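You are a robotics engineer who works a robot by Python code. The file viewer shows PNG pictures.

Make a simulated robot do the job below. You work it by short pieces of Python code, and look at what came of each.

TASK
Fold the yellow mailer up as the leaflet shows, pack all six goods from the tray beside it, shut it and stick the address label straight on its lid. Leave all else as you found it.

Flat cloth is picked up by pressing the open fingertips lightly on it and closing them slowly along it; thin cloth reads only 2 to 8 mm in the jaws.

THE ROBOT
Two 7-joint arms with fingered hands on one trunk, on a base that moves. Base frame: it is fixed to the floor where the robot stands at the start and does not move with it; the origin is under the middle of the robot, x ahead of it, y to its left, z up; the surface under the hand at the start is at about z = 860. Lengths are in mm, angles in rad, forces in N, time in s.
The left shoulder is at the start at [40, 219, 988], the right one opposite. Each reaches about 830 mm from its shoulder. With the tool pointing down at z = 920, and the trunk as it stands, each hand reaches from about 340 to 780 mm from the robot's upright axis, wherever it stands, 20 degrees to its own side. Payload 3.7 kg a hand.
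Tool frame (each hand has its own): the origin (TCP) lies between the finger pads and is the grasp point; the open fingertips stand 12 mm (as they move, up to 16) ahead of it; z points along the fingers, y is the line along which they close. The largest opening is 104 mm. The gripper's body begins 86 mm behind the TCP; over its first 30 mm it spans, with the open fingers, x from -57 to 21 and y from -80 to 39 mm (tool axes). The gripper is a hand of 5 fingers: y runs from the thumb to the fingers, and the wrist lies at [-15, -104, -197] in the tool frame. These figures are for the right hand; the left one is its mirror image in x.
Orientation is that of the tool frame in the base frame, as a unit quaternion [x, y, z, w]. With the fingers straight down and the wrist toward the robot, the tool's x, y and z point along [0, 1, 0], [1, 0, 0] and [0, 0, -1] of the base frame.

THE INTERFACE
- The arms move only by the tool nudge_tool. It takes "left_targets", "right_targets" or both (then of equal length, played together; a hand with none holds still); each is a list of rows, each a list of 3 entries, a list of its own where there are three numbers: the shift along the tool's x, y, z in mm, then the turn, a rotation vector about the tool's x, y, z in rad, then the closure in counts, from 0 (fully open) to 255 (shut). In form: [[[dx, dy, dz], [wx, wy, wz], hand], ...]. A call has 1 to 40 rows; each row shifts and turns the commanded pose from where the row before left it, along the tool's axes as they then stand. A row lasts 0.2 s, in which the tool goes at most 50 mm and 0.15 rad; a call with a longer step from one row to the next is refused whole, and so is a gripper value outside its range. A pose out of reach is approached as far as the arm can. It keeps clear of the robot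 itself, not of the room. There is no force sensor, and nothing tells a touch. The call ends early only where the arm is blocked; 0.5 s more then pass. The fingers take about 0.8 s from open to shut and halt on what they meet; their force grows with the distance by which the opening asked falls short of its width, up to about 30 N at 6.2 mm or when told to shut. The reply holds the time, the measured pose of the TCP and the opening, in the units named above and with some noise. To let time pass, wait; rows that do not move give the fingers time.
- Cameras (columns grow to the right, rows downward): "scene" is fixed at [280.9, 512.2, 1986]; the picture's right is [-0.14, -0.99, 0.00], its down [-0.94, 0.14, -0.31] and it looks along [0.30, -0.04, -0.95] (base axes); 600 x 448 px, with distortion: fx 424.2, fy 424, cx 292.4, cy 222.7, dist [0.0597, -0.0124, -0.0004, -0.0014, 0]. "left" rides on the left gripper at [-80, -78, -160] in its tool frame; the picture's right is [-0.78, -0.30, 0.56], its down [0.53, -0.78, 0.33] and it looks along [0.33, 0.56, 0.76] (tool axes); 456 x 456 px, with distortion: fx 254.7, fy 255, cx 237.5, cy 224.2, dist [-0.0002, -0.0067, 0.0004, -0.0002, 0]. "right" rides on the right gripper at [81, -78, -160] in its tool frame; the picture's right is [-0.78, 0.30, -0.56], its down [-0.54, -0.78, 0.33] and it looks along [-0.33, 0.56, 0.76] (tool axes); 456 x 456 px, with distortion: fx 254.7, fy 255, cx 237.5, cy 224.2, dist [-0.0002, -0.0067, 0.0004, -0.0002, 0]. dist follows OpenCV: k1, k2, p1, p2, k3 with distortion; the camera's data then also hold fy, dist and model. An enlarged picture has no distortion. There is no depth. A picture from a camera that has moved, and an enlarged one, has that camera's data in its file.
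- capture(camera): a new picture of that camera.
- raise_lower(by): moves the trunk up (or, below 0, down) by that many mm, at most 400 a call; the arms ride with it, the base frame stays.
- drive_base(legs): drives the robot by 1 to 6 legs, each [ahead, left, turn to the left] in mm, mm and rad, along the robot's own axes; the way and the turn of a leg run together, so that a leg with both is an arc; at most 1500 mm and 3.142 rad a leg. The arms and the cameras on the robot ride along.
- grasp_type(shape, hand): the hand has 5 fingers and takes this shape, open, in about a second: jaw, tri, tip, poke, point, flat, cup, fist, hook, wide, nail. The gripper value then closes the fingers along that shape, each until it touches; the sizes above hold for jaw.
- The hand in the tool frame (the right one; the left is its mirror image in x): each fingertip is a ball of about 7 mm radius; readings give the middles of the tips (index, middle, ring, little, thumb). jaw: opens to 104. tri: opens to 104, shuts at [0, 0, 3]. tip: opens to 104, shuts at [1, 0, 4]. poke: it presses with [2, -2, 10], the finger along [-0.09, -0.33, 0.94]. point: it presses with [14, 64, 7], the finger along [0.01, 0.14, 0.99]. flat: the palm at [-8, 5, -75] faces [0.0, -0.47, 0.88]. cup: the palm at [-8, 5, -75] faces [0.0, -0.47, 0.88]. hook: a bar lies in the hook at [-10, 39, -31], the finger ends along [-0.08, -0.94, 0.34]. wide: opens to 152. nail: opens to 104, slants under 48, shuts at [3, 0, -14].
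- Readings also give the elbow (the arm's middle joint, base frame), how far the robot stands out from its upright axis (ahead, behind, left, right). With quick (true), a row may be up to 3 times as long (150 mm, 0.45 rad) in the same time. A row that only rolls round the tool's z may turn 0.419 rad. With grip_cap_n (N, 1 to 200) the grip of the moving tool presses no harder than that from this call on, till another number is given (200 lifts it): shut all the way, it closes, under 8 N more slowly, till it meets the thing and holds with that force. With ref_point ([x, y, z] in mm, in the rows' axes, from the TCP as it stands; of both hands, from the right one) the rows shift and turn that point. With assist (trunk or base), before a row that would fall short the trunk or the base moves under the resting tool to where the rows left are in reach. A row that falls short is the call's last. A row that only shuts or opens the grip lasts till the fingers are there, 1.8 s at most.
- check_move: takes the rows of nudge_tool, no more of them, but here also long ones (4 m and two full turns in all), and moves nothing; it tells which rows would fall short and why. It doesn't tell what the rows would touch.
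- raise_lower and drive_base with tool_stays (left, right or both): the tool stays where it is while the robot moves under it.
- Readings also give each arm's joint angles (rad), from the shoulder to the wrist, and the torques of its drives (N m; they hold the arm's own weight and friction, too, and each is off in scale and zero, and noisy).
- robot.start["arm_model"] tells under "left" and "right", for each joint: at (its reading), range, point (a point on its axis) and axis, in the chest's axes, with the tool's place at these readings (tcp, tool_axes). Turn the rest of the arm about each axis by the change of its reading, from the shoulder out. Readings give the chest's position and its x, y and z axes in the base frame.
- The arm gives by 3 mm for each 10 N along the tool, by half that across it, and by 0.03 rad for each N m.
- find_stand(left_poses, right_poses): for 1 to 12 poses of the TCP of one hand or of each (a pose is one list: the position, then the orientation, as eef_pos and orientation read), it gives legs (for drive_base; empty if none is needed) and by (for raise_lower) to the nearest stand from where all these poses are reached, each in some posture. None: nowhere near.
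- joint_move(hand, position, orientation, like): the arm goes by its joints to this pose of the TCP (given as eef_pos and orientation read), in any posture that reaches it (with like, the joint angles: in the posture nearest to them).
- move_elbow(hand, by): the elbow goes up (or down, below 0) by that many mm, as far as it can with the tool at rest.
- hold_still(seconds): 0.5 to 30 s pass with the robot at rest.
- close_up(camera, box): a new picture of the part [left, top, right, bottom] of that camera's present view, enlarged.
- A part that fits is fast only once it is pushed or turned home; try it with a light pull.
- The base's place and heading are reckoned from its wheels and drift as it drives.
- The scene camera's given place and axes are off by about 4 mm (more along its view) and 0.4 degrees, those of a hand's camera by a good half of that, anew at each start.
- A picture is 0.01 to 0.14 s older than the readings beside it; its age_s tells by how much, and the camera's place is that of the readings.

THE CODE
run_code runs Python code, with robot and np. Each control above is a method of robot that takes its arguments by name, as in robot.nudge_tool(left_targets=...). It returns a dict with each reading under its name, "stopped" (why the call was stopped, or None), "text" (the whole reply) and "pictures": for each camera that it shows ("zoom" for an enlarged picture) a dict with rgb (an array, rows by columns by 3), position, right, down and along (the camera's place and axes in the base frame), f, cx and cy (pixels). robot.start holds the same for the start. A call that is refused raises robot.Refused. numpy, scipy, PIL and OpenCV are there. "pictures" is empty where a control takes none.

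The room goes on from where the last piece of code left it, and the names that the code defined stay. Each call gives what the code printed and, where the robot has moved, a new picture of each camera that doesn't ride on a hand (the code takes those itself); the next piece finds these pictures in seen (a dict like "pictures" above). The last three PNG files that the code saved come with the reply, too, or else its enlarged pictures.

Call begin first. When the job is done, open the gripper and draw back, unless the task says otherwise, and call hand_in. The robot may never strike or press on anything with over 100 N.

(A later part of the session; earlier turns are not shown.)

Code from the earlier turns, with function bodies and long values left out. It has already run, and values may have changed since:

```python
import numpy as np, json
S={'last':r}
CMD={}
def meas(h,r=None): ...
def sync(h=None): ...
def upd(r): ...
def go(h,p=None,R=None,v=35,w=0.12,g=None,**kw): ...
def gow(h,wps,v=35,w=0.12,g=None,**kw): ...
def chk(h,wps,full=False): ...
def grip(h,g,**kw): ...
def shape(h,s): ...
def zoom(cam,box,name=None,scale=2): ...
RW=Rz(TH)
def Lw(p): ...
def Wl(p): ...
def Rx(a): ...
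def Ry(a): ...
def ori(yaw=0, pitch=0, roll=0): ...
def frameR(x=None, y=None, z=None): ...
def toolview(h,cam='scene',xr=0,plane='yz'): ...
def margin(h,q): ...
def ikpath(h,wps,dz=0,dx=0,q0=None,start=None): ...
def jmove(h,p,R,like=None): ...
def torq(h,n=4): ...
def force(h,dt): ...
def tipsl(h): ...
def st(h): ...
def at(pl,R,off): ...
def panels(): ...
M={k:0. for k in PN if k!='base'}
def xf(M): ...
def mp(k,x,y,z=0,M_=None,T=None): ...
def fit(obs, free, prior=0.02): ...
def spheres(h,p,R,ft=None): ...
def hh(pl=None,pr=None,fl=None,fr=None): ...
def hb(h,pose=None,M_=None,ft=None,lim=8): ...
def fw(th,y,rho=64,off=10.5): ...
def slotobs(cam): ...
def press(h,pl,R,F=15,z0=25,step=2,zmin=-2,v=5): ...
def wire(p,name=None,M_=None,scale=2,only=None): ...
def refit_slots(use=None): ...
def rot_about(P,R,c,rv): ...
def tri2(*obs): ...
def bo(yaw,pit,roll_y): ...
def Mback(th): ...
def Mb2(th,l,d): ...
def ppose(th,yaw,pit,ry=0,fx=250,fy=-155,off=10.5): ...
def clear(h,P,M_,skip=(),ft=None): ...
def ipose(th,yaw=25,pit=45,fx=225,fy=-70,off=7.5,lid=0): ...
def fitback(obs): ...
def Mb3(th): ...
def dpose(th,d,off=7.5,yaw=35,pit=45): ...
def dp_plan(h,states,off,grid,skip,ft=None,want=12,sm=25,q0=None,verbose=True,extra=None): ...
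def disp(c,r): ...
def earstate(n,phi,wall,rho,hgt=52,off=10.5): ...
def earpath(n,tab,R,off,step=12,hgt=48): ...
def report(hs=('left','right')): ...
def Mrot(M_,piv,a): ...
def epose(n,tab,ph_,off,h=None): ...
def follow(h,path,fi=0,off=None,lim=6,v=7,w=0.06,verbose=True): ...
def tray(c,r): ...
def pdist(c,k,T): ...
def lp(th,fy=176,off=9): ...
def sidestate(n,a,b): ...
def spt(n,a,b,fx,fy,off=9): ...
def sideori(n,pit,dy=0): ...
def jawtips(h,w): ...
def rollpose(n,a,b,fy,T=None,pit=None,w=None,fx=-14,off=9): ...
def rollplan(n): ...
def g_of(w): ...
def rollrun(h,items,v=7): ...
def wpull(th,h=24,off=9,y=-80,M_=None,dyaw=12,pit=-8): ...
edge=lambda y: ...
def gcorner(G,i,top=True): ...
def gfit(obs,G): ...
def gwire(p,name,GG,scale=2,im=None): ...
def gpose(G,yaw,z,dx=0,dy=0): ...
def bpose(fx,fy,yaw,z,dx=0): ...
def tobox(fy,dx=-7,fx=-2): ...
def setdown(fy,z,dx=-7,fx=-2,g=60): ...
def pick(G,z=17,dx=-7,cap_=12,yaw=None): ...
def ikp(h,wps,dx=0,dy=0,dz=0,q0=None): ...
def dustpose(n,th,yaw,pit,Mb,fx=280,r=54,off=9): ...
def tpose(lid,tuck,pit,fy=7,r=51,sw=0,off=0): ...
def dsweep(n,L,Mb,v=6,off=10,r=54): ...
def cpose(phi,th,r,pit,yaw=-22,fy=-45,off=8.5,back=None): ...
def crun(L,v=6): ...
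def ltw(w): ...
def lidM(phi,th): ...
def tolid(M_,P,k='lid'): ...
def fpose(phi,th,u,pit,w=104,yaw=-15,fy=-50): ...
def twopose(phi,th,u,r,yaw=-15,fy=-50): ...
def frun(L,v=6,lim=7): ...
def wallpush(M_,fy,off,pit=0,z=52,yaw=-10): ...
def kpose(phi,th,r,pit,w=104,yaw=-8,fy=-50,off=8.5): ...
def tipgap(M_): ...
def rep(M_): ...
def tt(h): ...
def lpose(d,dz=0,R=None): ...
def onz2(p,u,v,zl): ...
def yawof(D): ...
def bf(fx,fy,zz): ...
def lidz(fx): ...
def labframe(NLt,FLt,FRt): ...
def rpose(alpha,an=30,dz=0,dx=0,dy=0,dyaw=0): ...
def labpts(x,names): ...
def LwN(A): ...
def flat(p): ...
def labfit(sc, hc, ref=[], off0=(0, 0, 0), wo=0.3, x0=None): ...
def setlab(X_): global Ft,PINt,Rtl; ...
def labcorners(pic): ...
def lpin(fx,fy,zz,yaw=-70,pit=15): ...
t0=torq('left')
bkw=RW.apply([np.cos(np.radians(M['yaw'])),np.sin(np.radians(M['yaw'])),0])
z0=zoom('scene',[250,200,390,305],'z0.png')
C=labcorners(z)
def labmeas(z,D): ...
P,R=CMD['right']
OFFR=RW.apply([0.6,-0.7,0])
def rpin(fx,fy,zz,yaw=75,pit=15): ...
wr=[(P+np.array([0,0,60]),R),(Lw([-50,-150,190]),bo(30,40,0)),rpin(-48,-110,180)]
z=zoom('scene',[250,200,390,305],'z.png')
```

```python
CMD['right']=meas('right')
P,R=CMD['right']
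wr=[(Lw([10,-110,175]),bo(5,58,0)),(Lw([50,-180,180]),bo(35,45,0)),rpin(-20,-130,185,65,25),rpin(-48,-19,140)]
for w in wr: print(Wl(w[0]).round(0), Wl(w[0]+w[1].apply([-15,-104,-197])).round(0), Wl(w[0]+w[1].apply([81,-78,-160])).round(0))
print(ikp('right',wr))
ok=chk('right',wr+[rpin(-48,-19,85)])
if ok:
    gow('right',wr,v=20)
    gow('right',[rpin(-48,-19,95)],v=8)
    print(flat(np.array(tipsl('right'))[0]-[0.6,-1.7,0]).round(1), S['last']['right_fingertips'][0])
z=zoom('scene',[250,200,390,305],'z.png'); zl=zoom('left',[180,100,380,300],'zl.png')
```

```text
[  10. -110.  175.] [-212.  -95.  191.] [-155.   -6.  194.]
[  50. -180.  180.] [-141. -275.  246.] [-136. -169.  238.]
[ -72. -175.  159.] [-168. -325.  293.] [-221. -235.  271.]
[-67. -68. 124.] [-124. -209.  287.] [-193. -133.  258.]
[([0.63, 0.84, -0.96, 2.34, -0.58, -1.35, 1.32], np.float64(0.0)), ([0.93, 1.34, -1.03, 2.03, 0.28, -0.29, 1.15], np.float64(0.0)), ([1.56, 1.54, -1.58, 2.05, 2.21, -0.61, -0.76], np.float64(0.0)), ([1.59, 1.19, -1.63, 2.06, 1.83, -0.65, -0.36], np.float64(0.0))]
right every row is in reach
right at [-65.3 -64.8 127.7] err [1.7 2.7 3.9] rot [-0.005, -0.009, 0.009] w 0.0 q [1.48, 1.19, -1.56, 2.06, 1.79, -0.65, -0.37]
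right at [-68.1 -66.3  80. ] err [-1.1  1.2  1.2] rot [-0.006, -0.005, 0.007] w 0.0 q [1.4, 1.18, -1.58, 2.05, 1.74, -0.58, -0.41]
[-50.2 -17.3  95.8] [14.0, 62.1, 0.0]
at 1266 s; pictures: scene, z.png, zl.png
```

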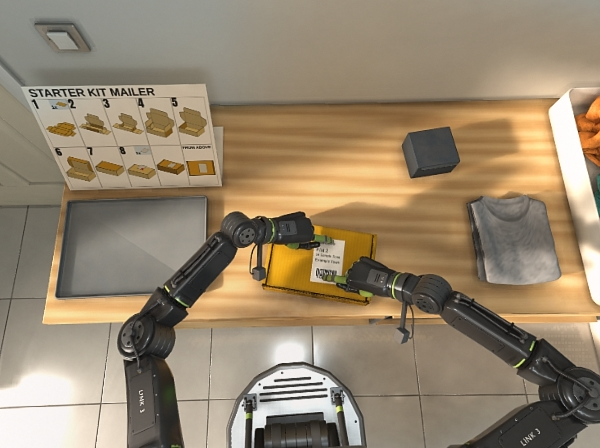

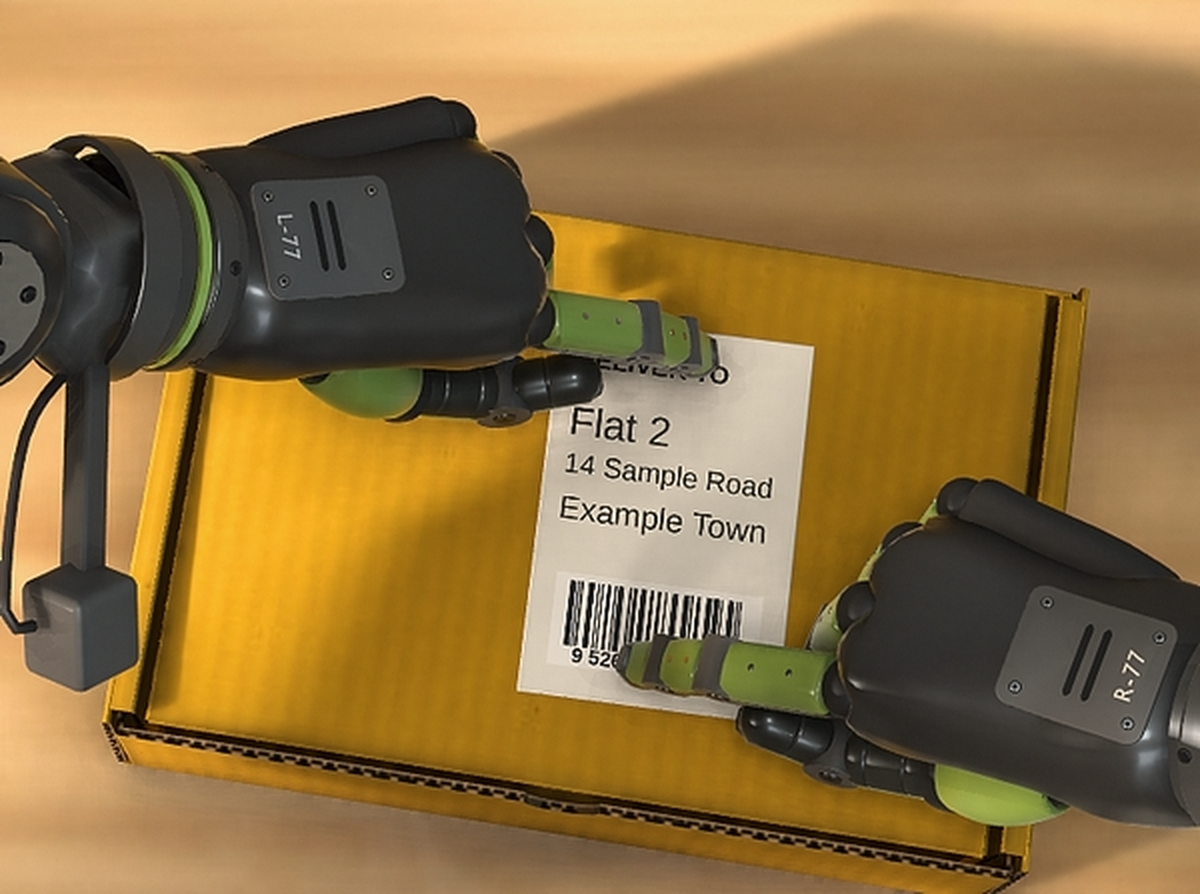

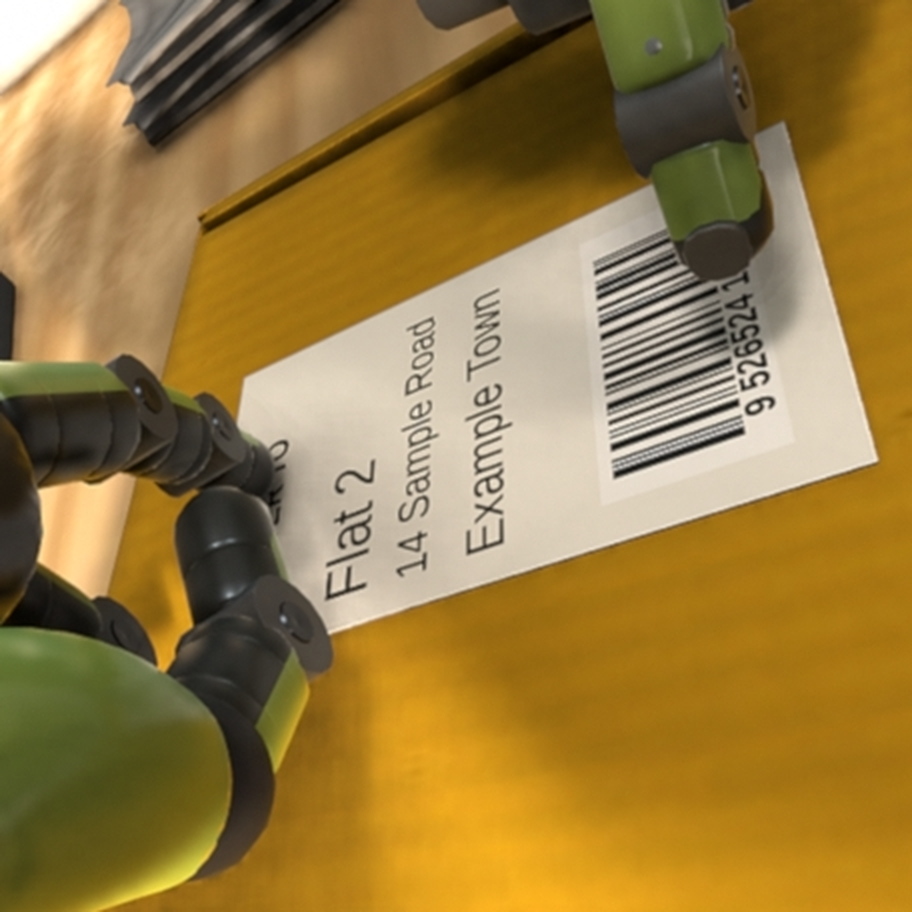

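```python
go('right',*rpin(-47,-20,90),v=3)
tr0=torq('right')
for zz in (87.5,86,85,84,83,82):
    go('right',*rpin(-47,-20,zz),v=2)
    f=force('right',torq('right')-tr0)
    print(zz,np.round(f,1),flat(np.array(tipsl('right'))[0]-[0.6,-1.7,0]).round(1))
    ZR=zz
    if abs(f[2])>1.3: break
fl=force('left',torq('left')-t0); print('left',np.round(fl,1))
ZL=88.7
while abs(fl[2])<1.3 and ZL>86:
    ZL-=0.7; go('left',*lpin(45,-21,ZL),v=2); fl=force('left',torq('left')-t0); print('left',ZL,np.round(fl,1))
z=zoom('scene',[250,200,390,305],'z0.png'); print(labcorners(z))
go('left',*lpin(45,-23.5,ZL),v=1)
go('right',*rpin(-47,-18.7,ZR),v=1)
print('left',np.round(force('left',torq('left')-t0),1),'right',np.round(force('right',torq('right')-tr0),1))
z=zoom('scene',[250,200,390,305],'z.png'); zl=zoom('left',[180,100,380,300],'zl.png'); print(labcorners(z))
```

```text
right at [-65.4 -67.1  75.4] err [0.9 1.6 1.6] rot [-0.002, -0.006, 0.011] w 0.0 q [1.39, 1.18, -1.59, 2.03, 1.75, -0.57, -0.42]
right at [-64.3 -66.6  71. ] err [ 1.9  2.  -0.3] rot [-0.006, -0.005, 0.007] w 0.0 q [1.38, 1.18, -1.59, 2.03, 1.74, -0.56, -0.43]
87.5 [ 0.3  0.3 -0.4] [-46.4 -16.9  86.8]
right at [-64.2 -68.   72.1] err [2.  0.7 2.3] rot [-0.006, -0.005, 0.007] w 0.0 q [1.38, 1.18, -1.59, 2.03, 1.74, -0.56, -0.43]
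86 [-0.1 -0.   0.3] [-46.1 -18.2  88. ]
right at [-65.  -66.8  69. ] err [1.2 1.9 0.2] rot [-0.006, -0.005, 0.007] w 0.0 q [1.38, 1.17, -1.59, 2.03, 1.74, -0.56, -0.43]
85 [-0.2 -0.1  0.2] [-47.1 -17.2  84.8]
right at [-65.6 -67.3  68.8] err [0.7 1.4 1. ] rot [-0.006, -0.005, 0.007] w 0.0 q [1.37, 1.18, -1.59, 2.03, 1.74, -0.56, -0.43]
84 [ 0.2  0.3 -0.2] [-47.3 -17.7  84.8]
right at [-65.8 -66.4  67.2] err [0.5 2.3 0.4] rot [-0.006, -0.005, 0.007] w 0.0 q [1.37, 1.17, -1.59, 2.03, 1.74, -0.55, -0.43]
83 [-0.  -0.2 -0.6] [-47.9 -17.   83.5]
right at [-65.  -66.2  66.2] err [1.3 2.5 0.4] rot [0.0, -0.004, 0.008] w 96.0 q [1.36, 1.18, -1.59, 2.03, 1.75, -0.55, -0.44]
82 [-0.1 -0.4 -1.3] [-46.3 -17.   82.8]
left [-0.2  0.2 -1.1]
left at [47.3 32.9 70. ] err [ 0.6 -1.1  0.6] rot [0.001, -0.0, -0.0] w 96.1 q [1.22, 0.3, -1.19, 1.2, 1.76, -0.98, -0.8]
left 88.0 [-0.3  0.7 -1.3]
{'FL': (np.float64(598.5), np.float64(370.5)), 'FR': (np.float64(810.5), np.float64(348.5)), 'NL': (np.float64(518.5), np.float64(688.5)), 'NR': (np.float64(732.5), np.float64(716.5))}
left at [46.7 32.4 70.2] err [0.6 0.9 0.8] rot [-0.001, -0.001, -0.0] w 96.0 q [1.22, 0.3, -1.19, 1.2, 1.76, -0.97, -0.79]
right at [-65.8 -65.8  67.3] err [0.2 1.7 1.5] rot [0.006, -0.005, 0.007] w 0.0 q [1.36, 1.17, -1.59, 2.03, 1.74, -0.54, -0.44]
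left [-0.1 -0.7 -2.1] right [-0.7 -0.3 -0.8]
{'FL': (np.float64(550.5), np.float64(412.5)), 'FR': (np.float64(812.5), np.float64(350.5)), 'NL': (np.float64(518.5), np.float64(686.5)), 'NR': (np.float64(726.5), np.float64(716.5))}
at 1297 s; pictures: scene, z0.png, z.png, zl.png
```

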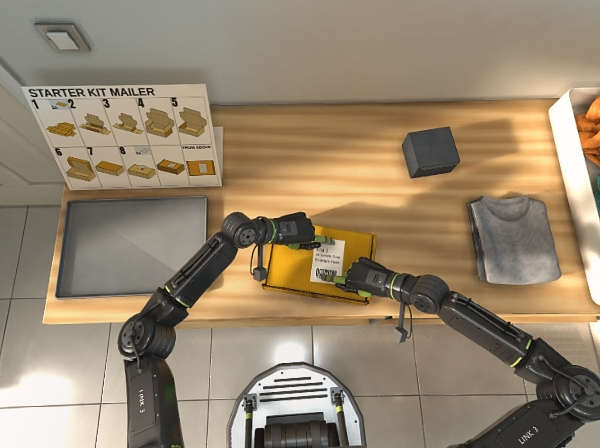

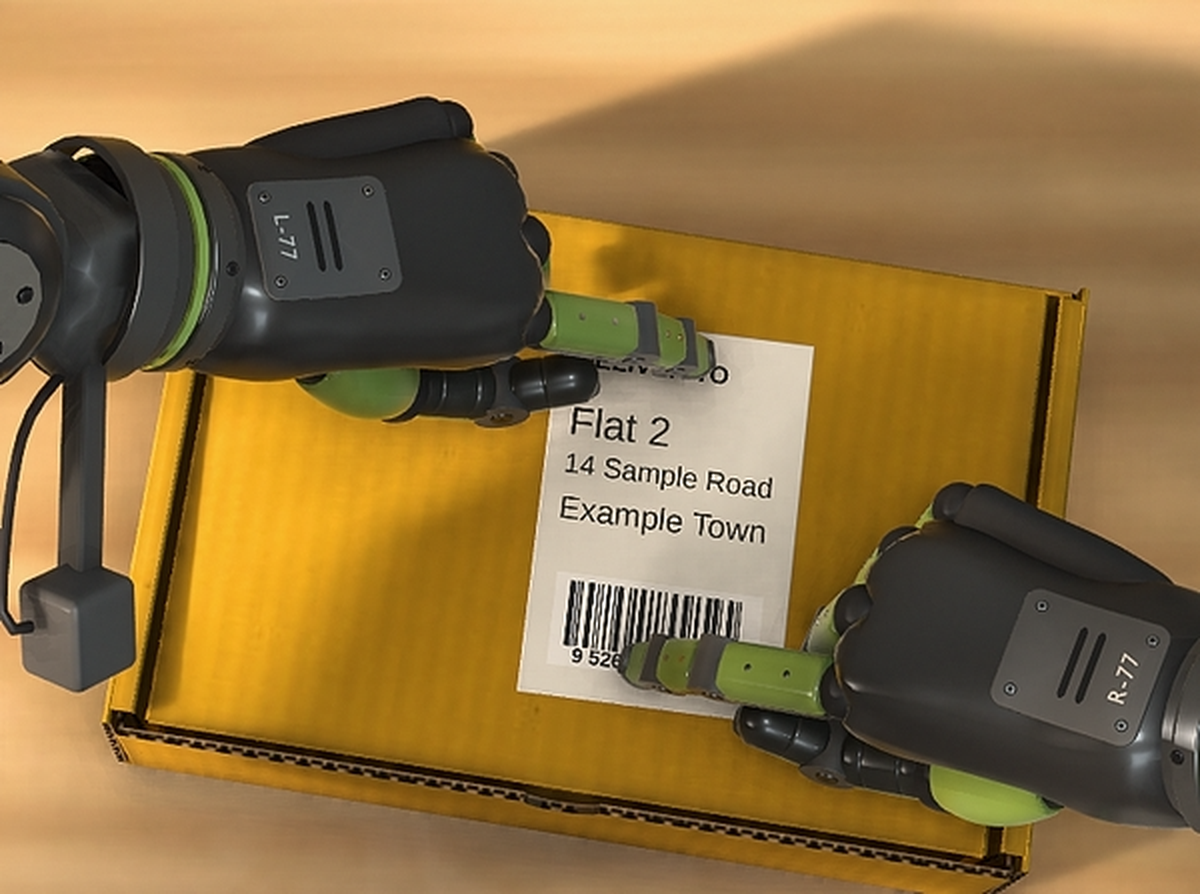

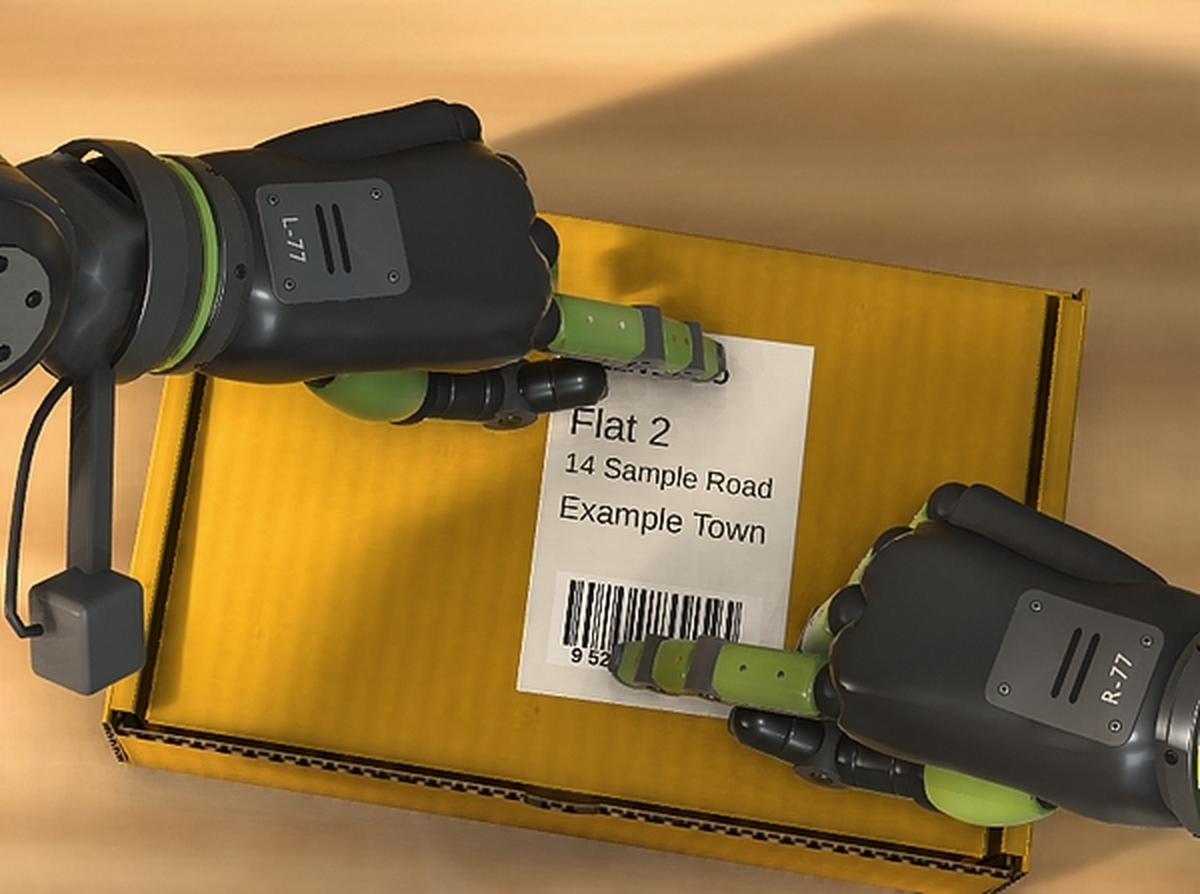

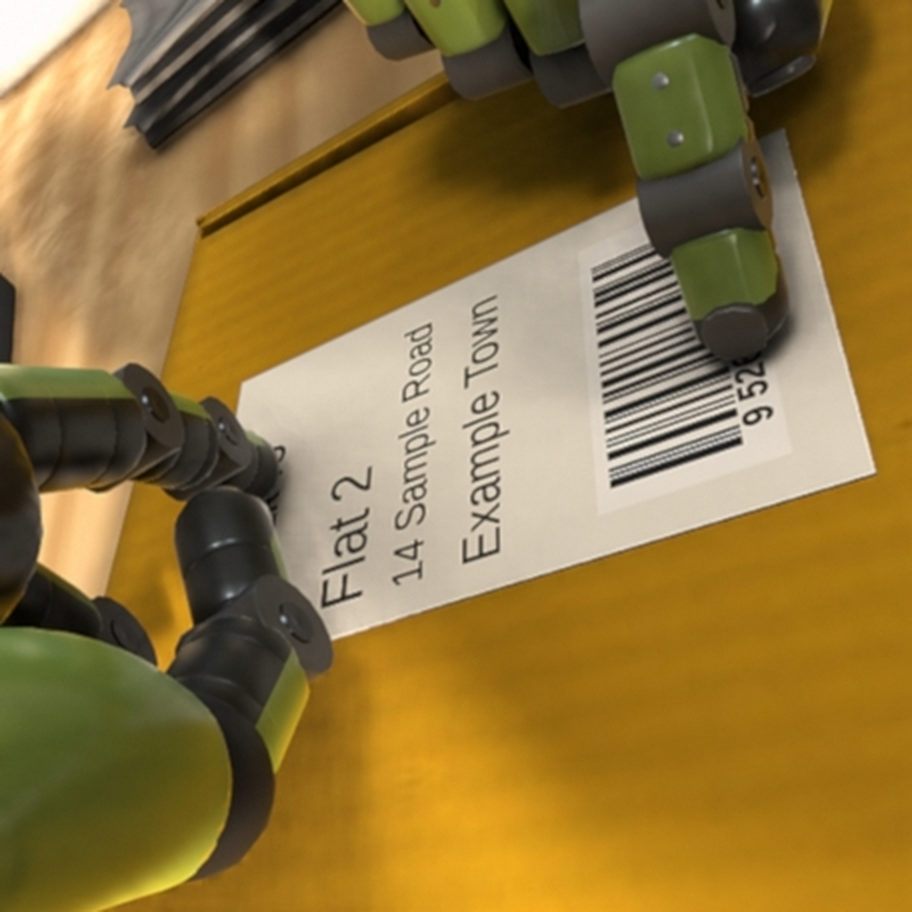

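```python
for i in range(6):
    fl=force('left',torq('left')-t0); fr=force('right',torq('right')-tr0); print(ZL,np.round(fl,1),ZR,np.round(fr,1))
    if abs(fl[2])>6 and abs(fr[2])>6: break
    if abs(fl[2])<=6: ZL-=1.5; go('left',*lpin(45,-23.5,ZL),v=2)
    if abs(fr[2])<=6: ZR-=1.5; go('right',*rpin(-47,-18.7,ZR),v=2)
upd(robot.hold_still(seconds=2))
zl=zoom('left',[180,100,380,300],'zl0.png')
go('left',*lpin(45,-23.5,100),v=4); go('right',*rpin(-47,-18.7,98),v=4)
wl=[lpin(45,-20,150),lpin(45,130,200)]
if chk('left',wl): gow('left',wl,v=20)
z=zoom('scene',[250,200,390,305],'z.png'); zl=zoom('left',[250,110,410,270],'zl.png')
```

```text
88.0 [-0.1 -0.1 -1.5] 82 [ 0.1 -0.2 -2. ]
left at [47.3 29.5 69.4] err [ 1.2 -2.   1.5] rot [-0.003, -0.003, -0.0] w 0.0 q [1.22, 0.3, -1.19, 1.2, 1.76, -0.97, -0.8]
right at [-65.5 -65.3  65.6] err [0.4 2.1 1.3] rot [0.004, -0.006, 0.005] w 0.0 q [1.36, 1.17, -1.59, 2.02, 1.74, -0.54, -0.44]
86.5 [ 0.1 -0.2 -3.5] 80.5 [-0.2 -0.4 -3.9]
left at [46.2 29.9 67.6] err [ 0.1 -1.7  1.2] rot [-0.005, -0.001, -0.002] w 95.9 q [1.22, 0.3, -1.19, 1.2, 1.76, -0.97, -0.8]
right at [-65.7 -64.6  65.4] err [0.3 2.9 2.6] rot [0.009, -0.01, 0.007] w 0.0 q [1.35, 1.17, -1.59, 2.02, 1.75, -0.53, -0.44]
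85.0 [ 0.1 -0.5 -5.3] 79.0 [-0.2 -0.6 -5.2]
left at [46.4 29.8 67.1] err [ 0.4 -1.8  2.2] rot [-0.009, 0.001, -0.001] w 95.7 q [1.21, 0.3, -1.19, 1.19, 1.76, -0.97, -0.8]
right at [-65.5 -65.   66.5] err [0.5 2.4 5.2] rot [0.011, -0.01, 0.009] w 0.2 q [1.35, 1.17, -1.59, 2.02, 1.75, -0.53, -0.45]
83.5 [-0.1  0.1 -6. ] 77.5 [-0.3 -1.4 -6.7]
left at [46.6 30.2 82. ] err [ 0.5 -1.4  0.6] rot [0.005, 0.0, -0.0] w 96.1 q [1.24, 0.3, -1.18, 1.2, 1.76, -0.99, -0.77]
right at [-65.2 -65.2  83.5] err [0.8 2.2 1.7] rot [0.002, -0.004, 0.008] w 96.2 q [1.39, 1.18, -1.57, 2.04, 1.74, -0.58, -0.4]
left every row is in reach
left at [ 80.4 179.1 183.3] err [ 0.7 -2.2  1.9] rot [0.003, -0.0, -0.0] w 96.1 q [1.4, 0.5, -1.02, 1.09, 1.93, -1.34, -0.92]
at 1325 s; pictures: scene, zl0.png, z.png, zl.png
```

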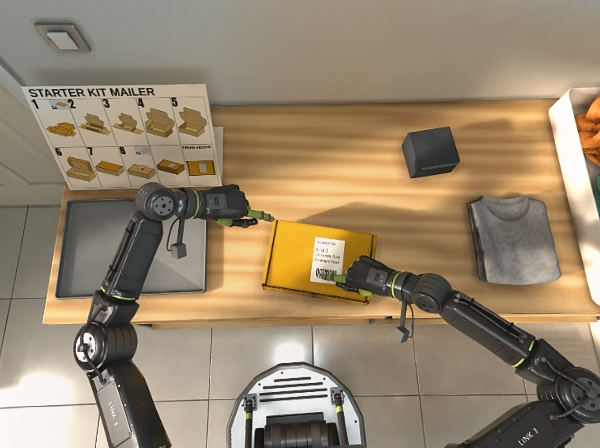

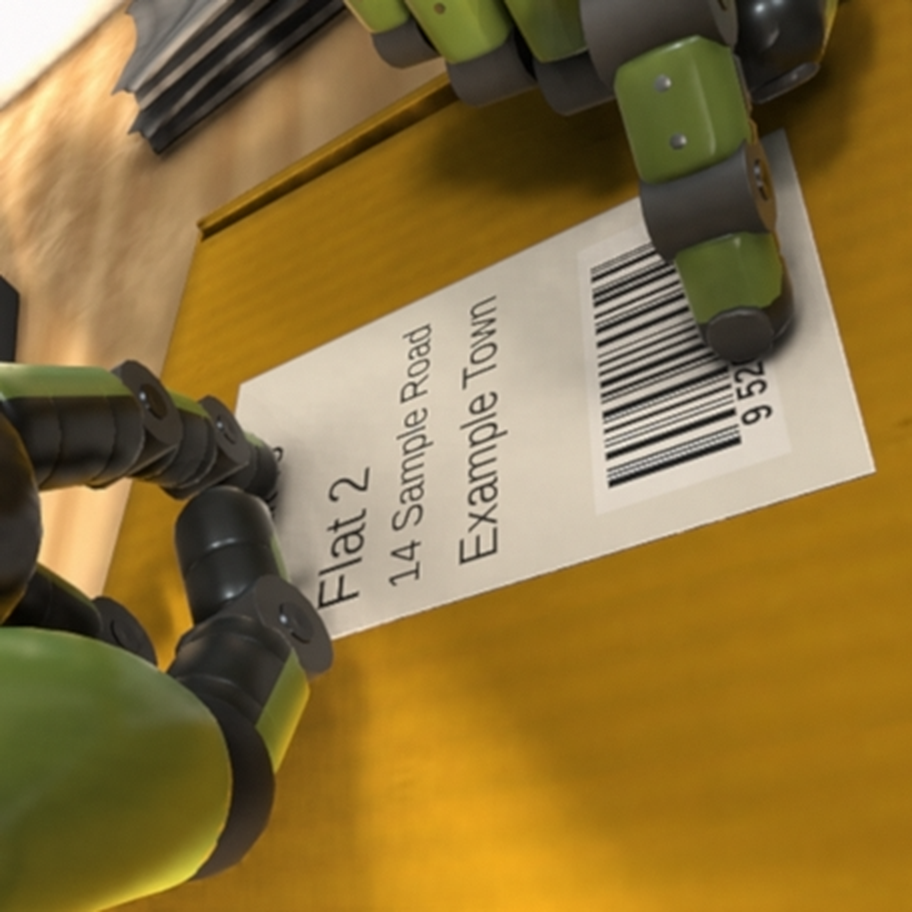

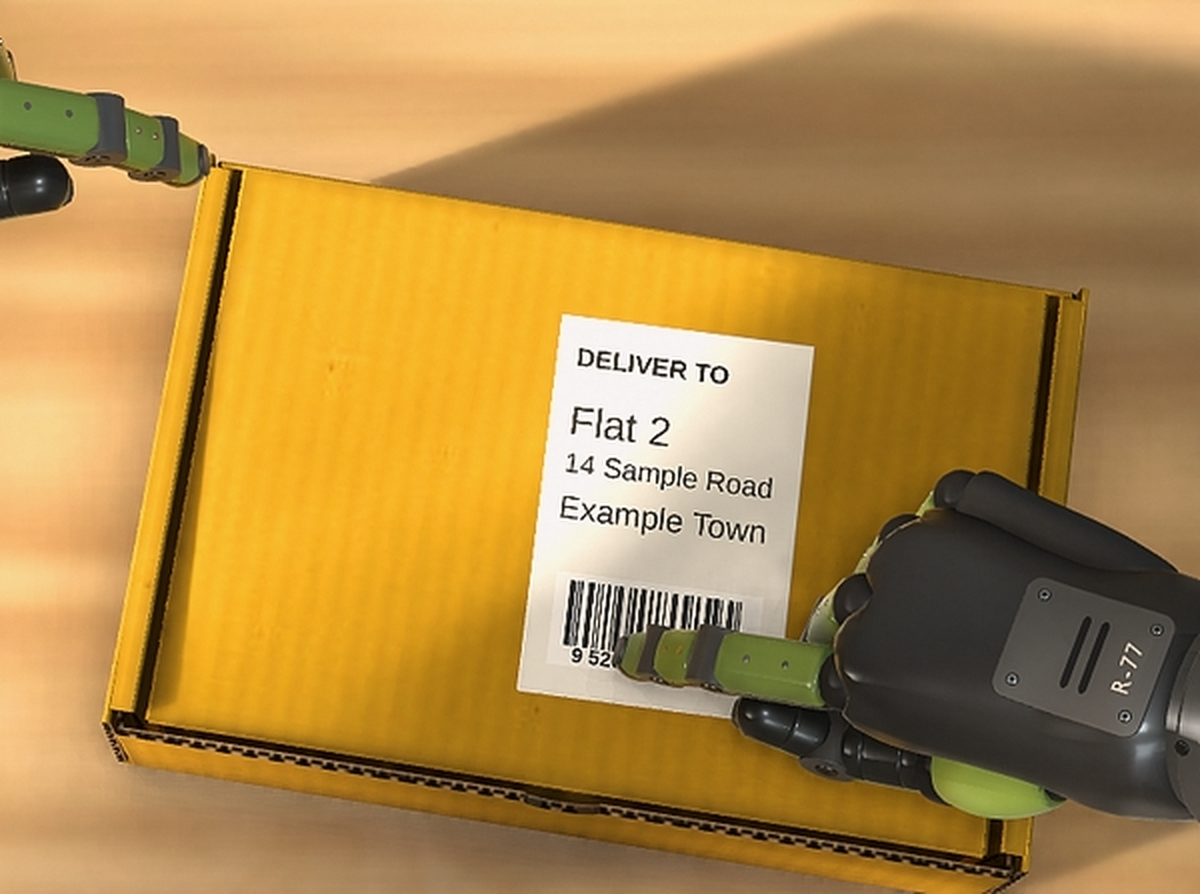

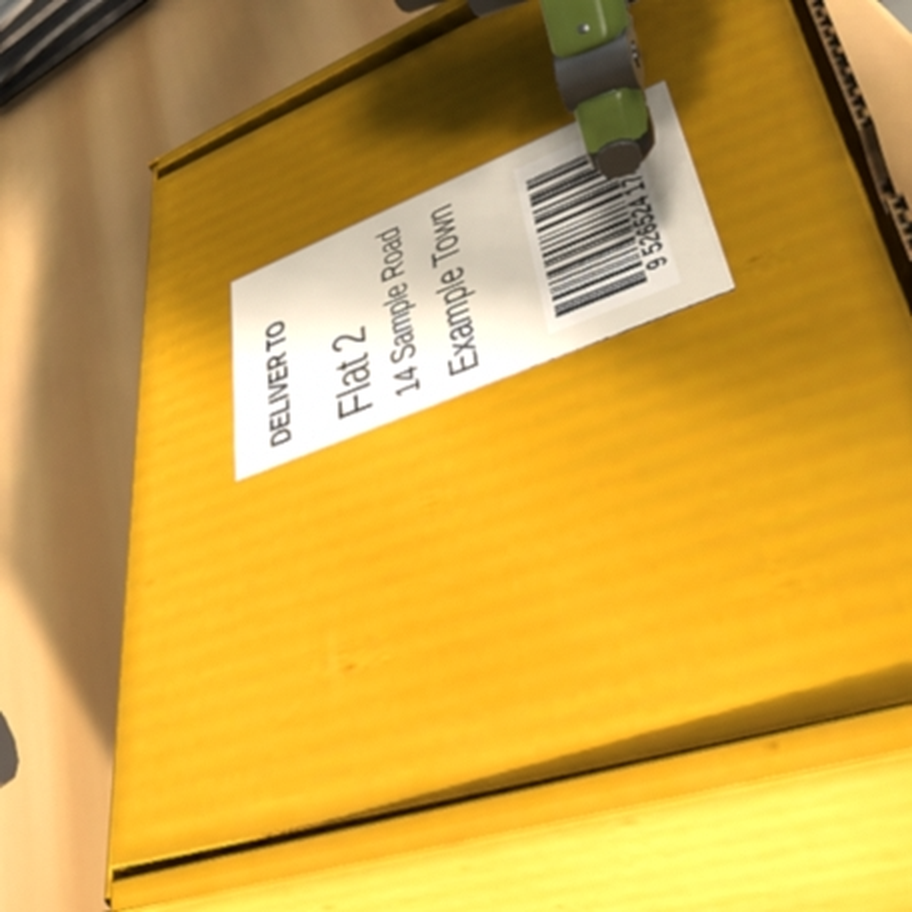

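```python
pts=[(-47,7),(-47,-47),(0,-47),(0,-19),(0,8),(46,9),(46,-45),(23,-19),(-23,-19)]
def zc(fx): return 83.3+(fx+47)*0.0177
allw=[]
for fx,fy in pts: allw+=[rpin(fx,fy-3,zc(fx)+9),rpin(fx,fy-3,zc(fx)-6)]
if chk('right',allw):
    import io,contextlib
    for fx,fy in pts:
        with contextlib.redirect_stdout(io.StringIO()) as buf:
            go('right',*rpin(fx,fy-3,zc(fx)+9),v=12)
            go('right',*rpin(fx,fy-3,zc(fx)+3),v=4)
            tb=torq('right',2)
            go('right',*rpin(fx,fy-3,zc(fx)-5.5),v=2.5)
            f=force('right',torq('right',3)-tb); tp=flat(np.array(tipsl('right'))[0]-[0.6,-1.7,0]).round(1)
            go('right',*rpin(fx,fy-3,zc(fx)+9),v=5)
        print((fx,fy),np.round(f,1),tp,'STOP' in buf.getvalue())
        if abs(f[2])>12: break
z=zoom('scene',[250,200,390,305],'z.png'); zl=zoom('left',[250,110,410,270],'zl.png')
```

```text
right every row is in reach
(-47, 7) [-0.4  1.  -5.7] [-46.3   8.   82.3] False
(-47, -47) [ 1.   0.3 -5.3] [-47.  -47.1  82.1] False
(0, -47) [ 0.6  1.1 -5.7] [ -0.7 -46.4  82.9] False
(0, -19) [ 1.   1.1 -5.7] [ -0.8 -19.1  84.1] False
(0, 8) [ 0.9  0.8 -6.6] [ 1.5  9.8 82.8] False
(46, 9) [ 1.1  0.1 -5.8] [46.6 10.9 85.6] False
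(46, -45) [ 1.2  0.7 -5.1] [ 47.8 -43.   86. ] False
(23, -19) [ 0.3  0.5 -6.2] [ 24.5 -15.4  83.3] False
(-23, -19) [ 0.1  0.3 -5.2] [-21.  -15.7  82.1] False
at 1386 s; pictures: scene, z.png, zl.png
```

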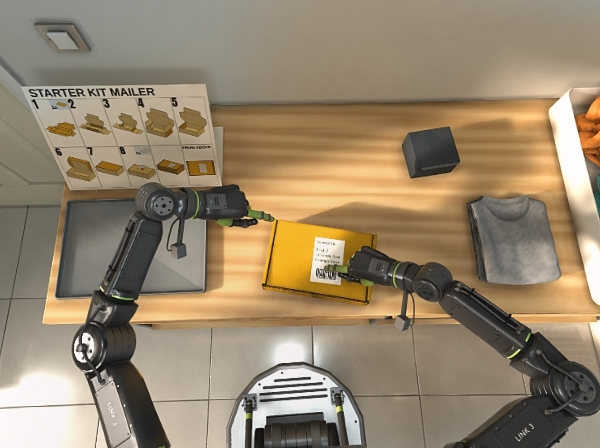

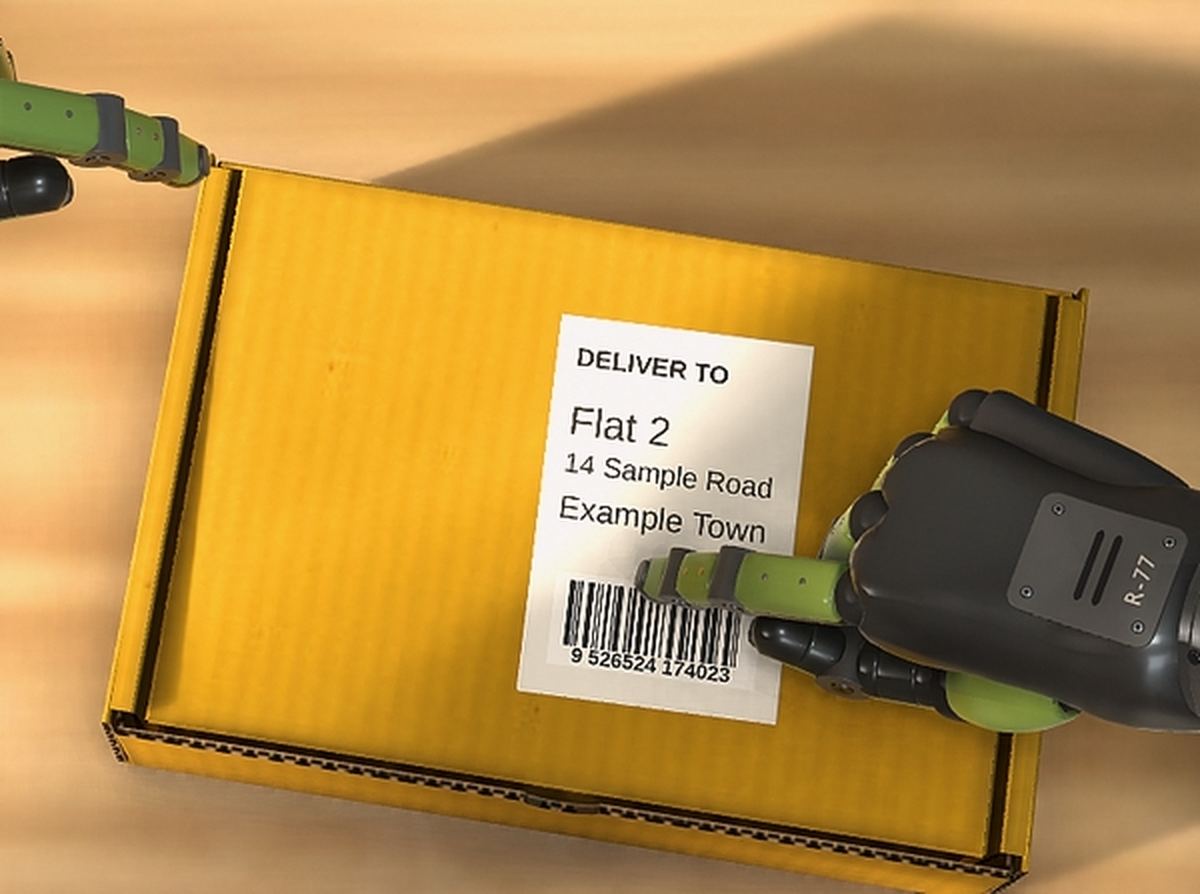

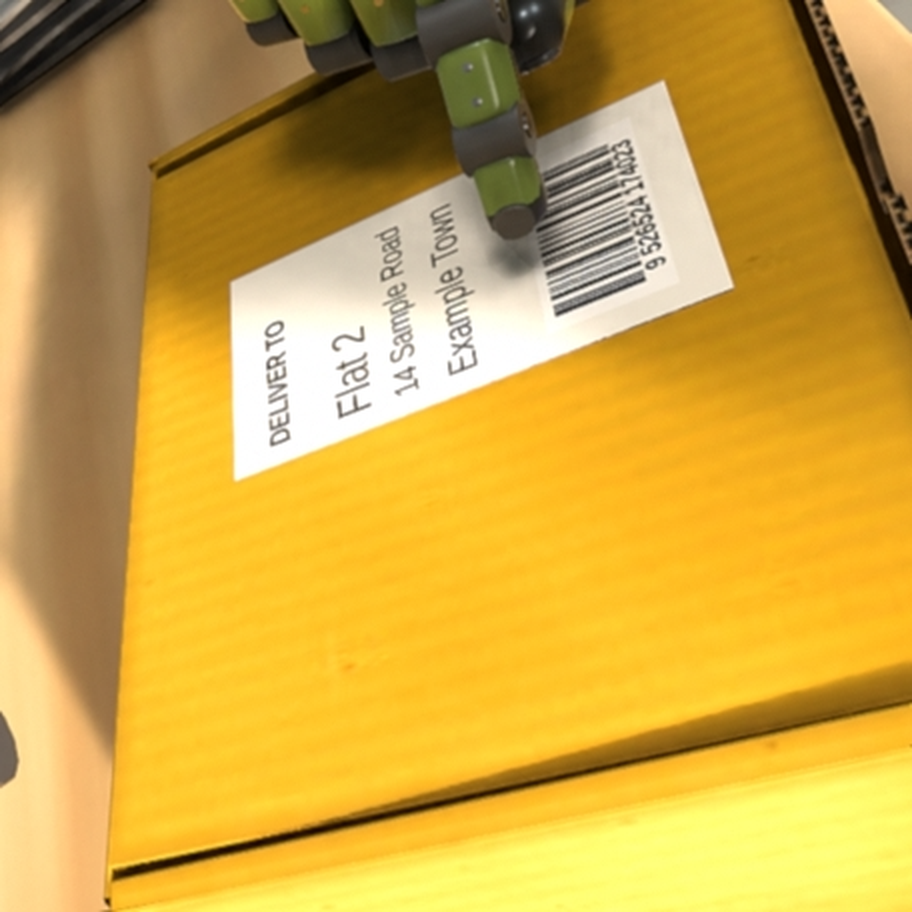

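```python
for fx,fy in [(0,-19),(-36,-19),(36,-19)]:
    with contextlib.redirect_stdout(io.StringIO()) as buf:
        go('right',*rpin(fx,fy-3,zc(fx)+9),v=12)
        go('right',*rpin(fx,fy-3,zc(fx)+3),v=4)
        tb=torq('right',2)
        go('right',*rpin(fx,fy-3,zc(fx)-10.5),v=2.5)
        f=force('right',torq('right',4)-tb); tp=flat(np.array(tipsl('right'))[0]-[0.6,-1.7,0]).round(1)
        go('right',*rpin(fx,fy-3,zc(fx)+9),v=4)
    print((fx,fy),np.round(f,1),tp,'STOP' in buf.getvalue())
    if abs(f[2])>16: break
z=zoom('scene',[250,200,390,305],'z0.png'); print(labcorners(z))
# light rub at the far end, toward the right (the way that would square it, were it loose)
fx=42
go('right',*rpin(fx,-15,zc(fx)+3),v=6); tb=torq('right',3)
go('right',*rpin(fx,-15,zc(fx)-2.2),v=2); print(np.round(force('right',torq('right',3)-tb),1))
go('right',*rpin(fx,-21,zc(fx)-2.2),v=1); print(np.round(force('right',torq('right',3)-tb),1),flat(np.array(tipsl('right'))[0]-[0.6,-1.7,0]).round(1))
go('right',*rpin(fx,-21,zc(fx)+12),v=4)
wr=[rpin(30,-40,150),rpin(10,-170,190)]
if chk('right',wr): gow('right',wr,v=20)
z=zoom('scene',[250,200,390,305],'z.png'); print(labcorners(z))
```

```text
(0, -19) [  1.8   0.6 -11.3] [  1.9 -16.6  82.1] False
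(-36, -19) [  0.3   1.1 -11.4] [-35.3 -15.   81.2] False
(36, -19) [  1.4  -1.1 -10.5] [ 36.5 -16.7  81.9] False
{'FL': (np.float64(564.5), np.float64(316.5)), 'FR': (np.float64(802.5), np.float64(346.5)), 'NL': (np.float64(518.5), np.float64(686.5)), 'NR': (np.float64(772.5), np.float64(722.5))}
right at [ 23.9 -78.9  71.6] err [ 2.3  4.4 -0.1] rot [-0.002, -0.006, 0.007] w 96.1 q [1.27, 0.98, -1.36, 1.65, 1.91, -0.75, -0.68]
right at [ 24.7 -80.1  68.3] err [3.1 3.2 1.8] rot [0.0, -0.005, 0.003] w 0.0 q [1.26, 0.98, -1.36, 1.65, 1.92, -0.74, -0.68]
[ 0.2  1.3 -3.1]
right at [ 23.6 -84.7  68.6] err [3.3 4.5 2.1] rot [0.004, -0.007, 0.007] w 0.0 q [1.25, 1.0, -1.35, 1.65, 1.93, -0.74, -0.7]
[-0.5 -1.9 -3.4] [ 43.9 -15.3  85.6]
right at [ 22.6 -85.5  79.6] err [ 2.2  3.7 -1.1] rot [-0.002, -0.006, 0.007] w 95.8 q [1.28, 1.0, -1.35, 1.66, 1.92, -0.77, -0.67]
right every row is in reach
right at [ -42.8 -223.3  175.6] err [0.7 4.3 1.8] rot [-0.002, -0.004, 0.008] w 95.8 q [1.35, 1.37, -1.18, 1.7, 2.21, -1.1, -0.88]
{'FL': (np.float64(564.5), np.float64(316.5)), 'FR': (np.float64(810.5), np.float64(348.5)), 'NL': (np.float64(518.5), np.float64(688.5)), 'NR': (np.float64(772.5), np.float64(722.5))}
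at 1423 s; pictures: scene, z0.png, z.png
```

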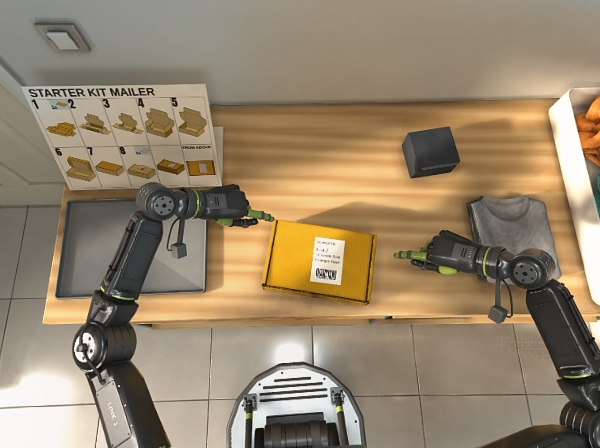

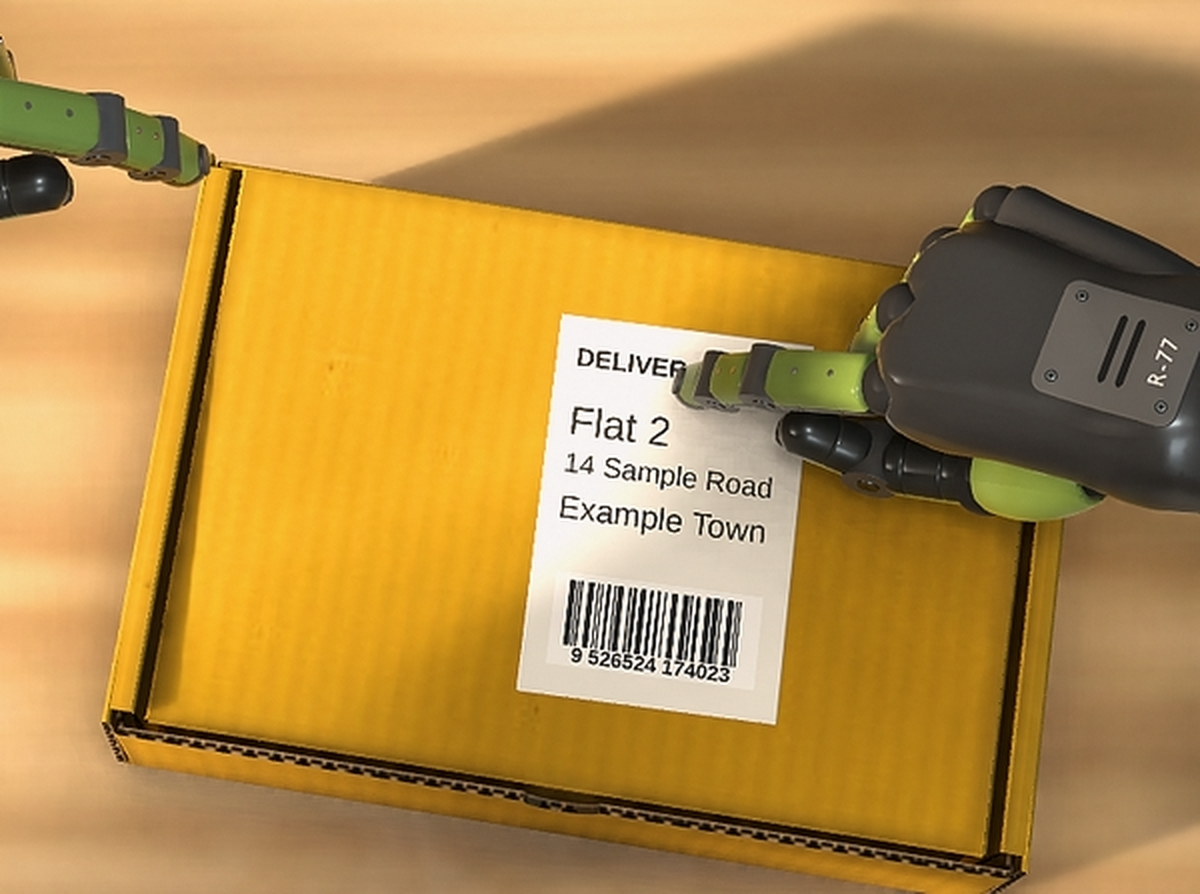

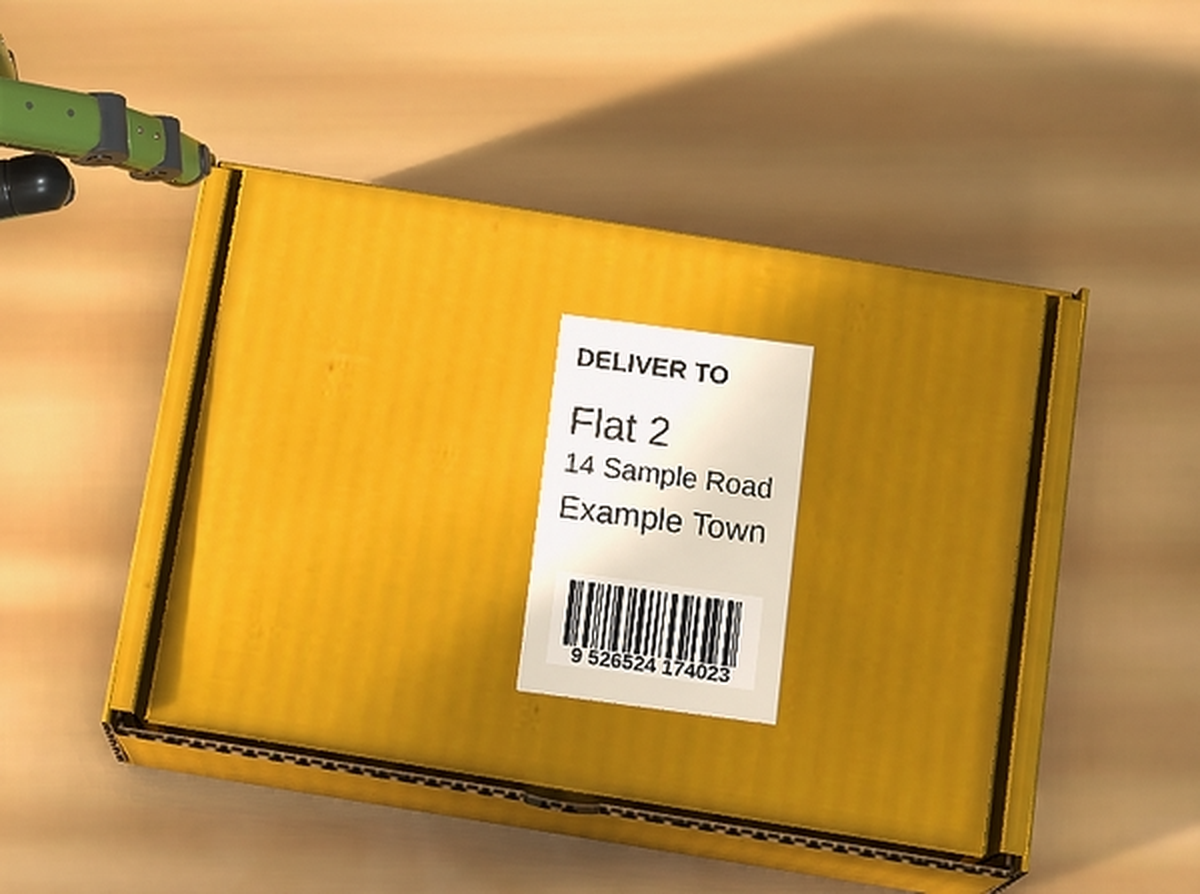

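```python
labmeas(z,{'FL':(562,314),'FR':(813.5,346),'NL':(517,690),'NR':(776,724)})
pr=zoom('right',[120,140,400,420],'zr.png')
wl=[(Lw([20,300,260]),ori(-30,20,0))]
wr=[(Lw([-10,-300,260]),ori(30,20,0))]
if chk('left',wl) and chk('right',wr):
    gow('left',wl,v=25); gow('right',wr,v=25)
    shape('left','jaw'); shape('right','jaw')
    grip('left',0,grip_cap_n=200); grip('right',0,grip_cap_n=200)
    r=robot.drive_base(legs=[[-170,0,0]]); upd(r); sync(); print(r['stopped'])
upd(robot.hold_still(seconds=10))
st('left'); st('right')
now=robot.capture(camera='scene')['pictures']['scene']['rgb']
from PIL import Image
s0=robot.start['pictures']['scene']['rgb']
Image.fromarray(np.vstack([s0[60:350],now[60:350]]).astype(np.uint8)).resize((1200,1160),Image.LANCZOS).save('cmp.png')
z=zoom('scene',[250,205,390,310],'z.png')
```

```text
FL [55.  20.8 80.5]
FR [ 57.1 -55.1  80.5]
NL [-59.3  17.7  78.6]
NR [-57.2 -58.2  78.6]
angles [1.6 1.6 1.6 1.6] centre [ -1.1 -18.7  79.6]
left every row is in reach
right every row is in reach
left at [ 19.5 299.3 261.1] err [-0.5 -0.7  1.1] rot [-0.004, -0.005, -0.005] w 96.1 q [1.45, 1.11, -1.05, 1.95, 1.36, -1.02, 0.35]
right at [  -7.7 -296.   261.7] err [2.3 4.  1.7] rot [-0.002, -0.006, 0.003] w 95.8 q [1.47, 1.47, -1.1, 1.73, 1.88, -0.97, -0.29]
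left jaw [[-5.4, 58.8, 2.6], [11.0, 51.1, 4.2], [28.5, 55.3, 0.8], [43.1, 47.0, -14.0], [-0.2, -56.8, 3.0]] None
right jaw [[6.3, 57.9, 3.0], [-11.2, 56.5, 5.1], [-27.5, 49.2, 1.9], [-43.6, 48.5, -13.7], [1.5, -57.2, 2.6]] None
left at [ 19.5 299.2 261. ] err [-0.5 -0.8  1. ] rot [-0.002, -0.004, -0.005] w 101.8 q [1.45, 1.11, -1.05, 1.95, 1.36, -1.02, 0.34]
right at [  -7.5 -296.2  261.4] err [2.5 3.8 1.4] rot [-0.005, -0.005, 0.007] w 101.4 q [1.47, 1.47, -1.1, 1.73, 1.88, -0.97, -0.29]
None
left tcp [-151.   298.8  259.5] cmd [-151.3  298.9  259.8] rot [0.0, 0.0, 0.0] w 101.8 tips [[-107, 266, 276], [-96, 279, 276], [-90, 295, 279], [-89, 312, 297], [-199, 326, 237]]
right tcp [-177.4 -296.4  260.7] cmd [-177.6 -296.3  261. ] rot [-0.002, 0.001, -0.0] w 101.4 tips [[-133, -263, 278], [-123, -276, 278], [-115, -291, 281], [-115, -310, 299], [-225, -325, 238]]
at 1442 s; pictures: scene, zr.png, cmp.png, z.png
```

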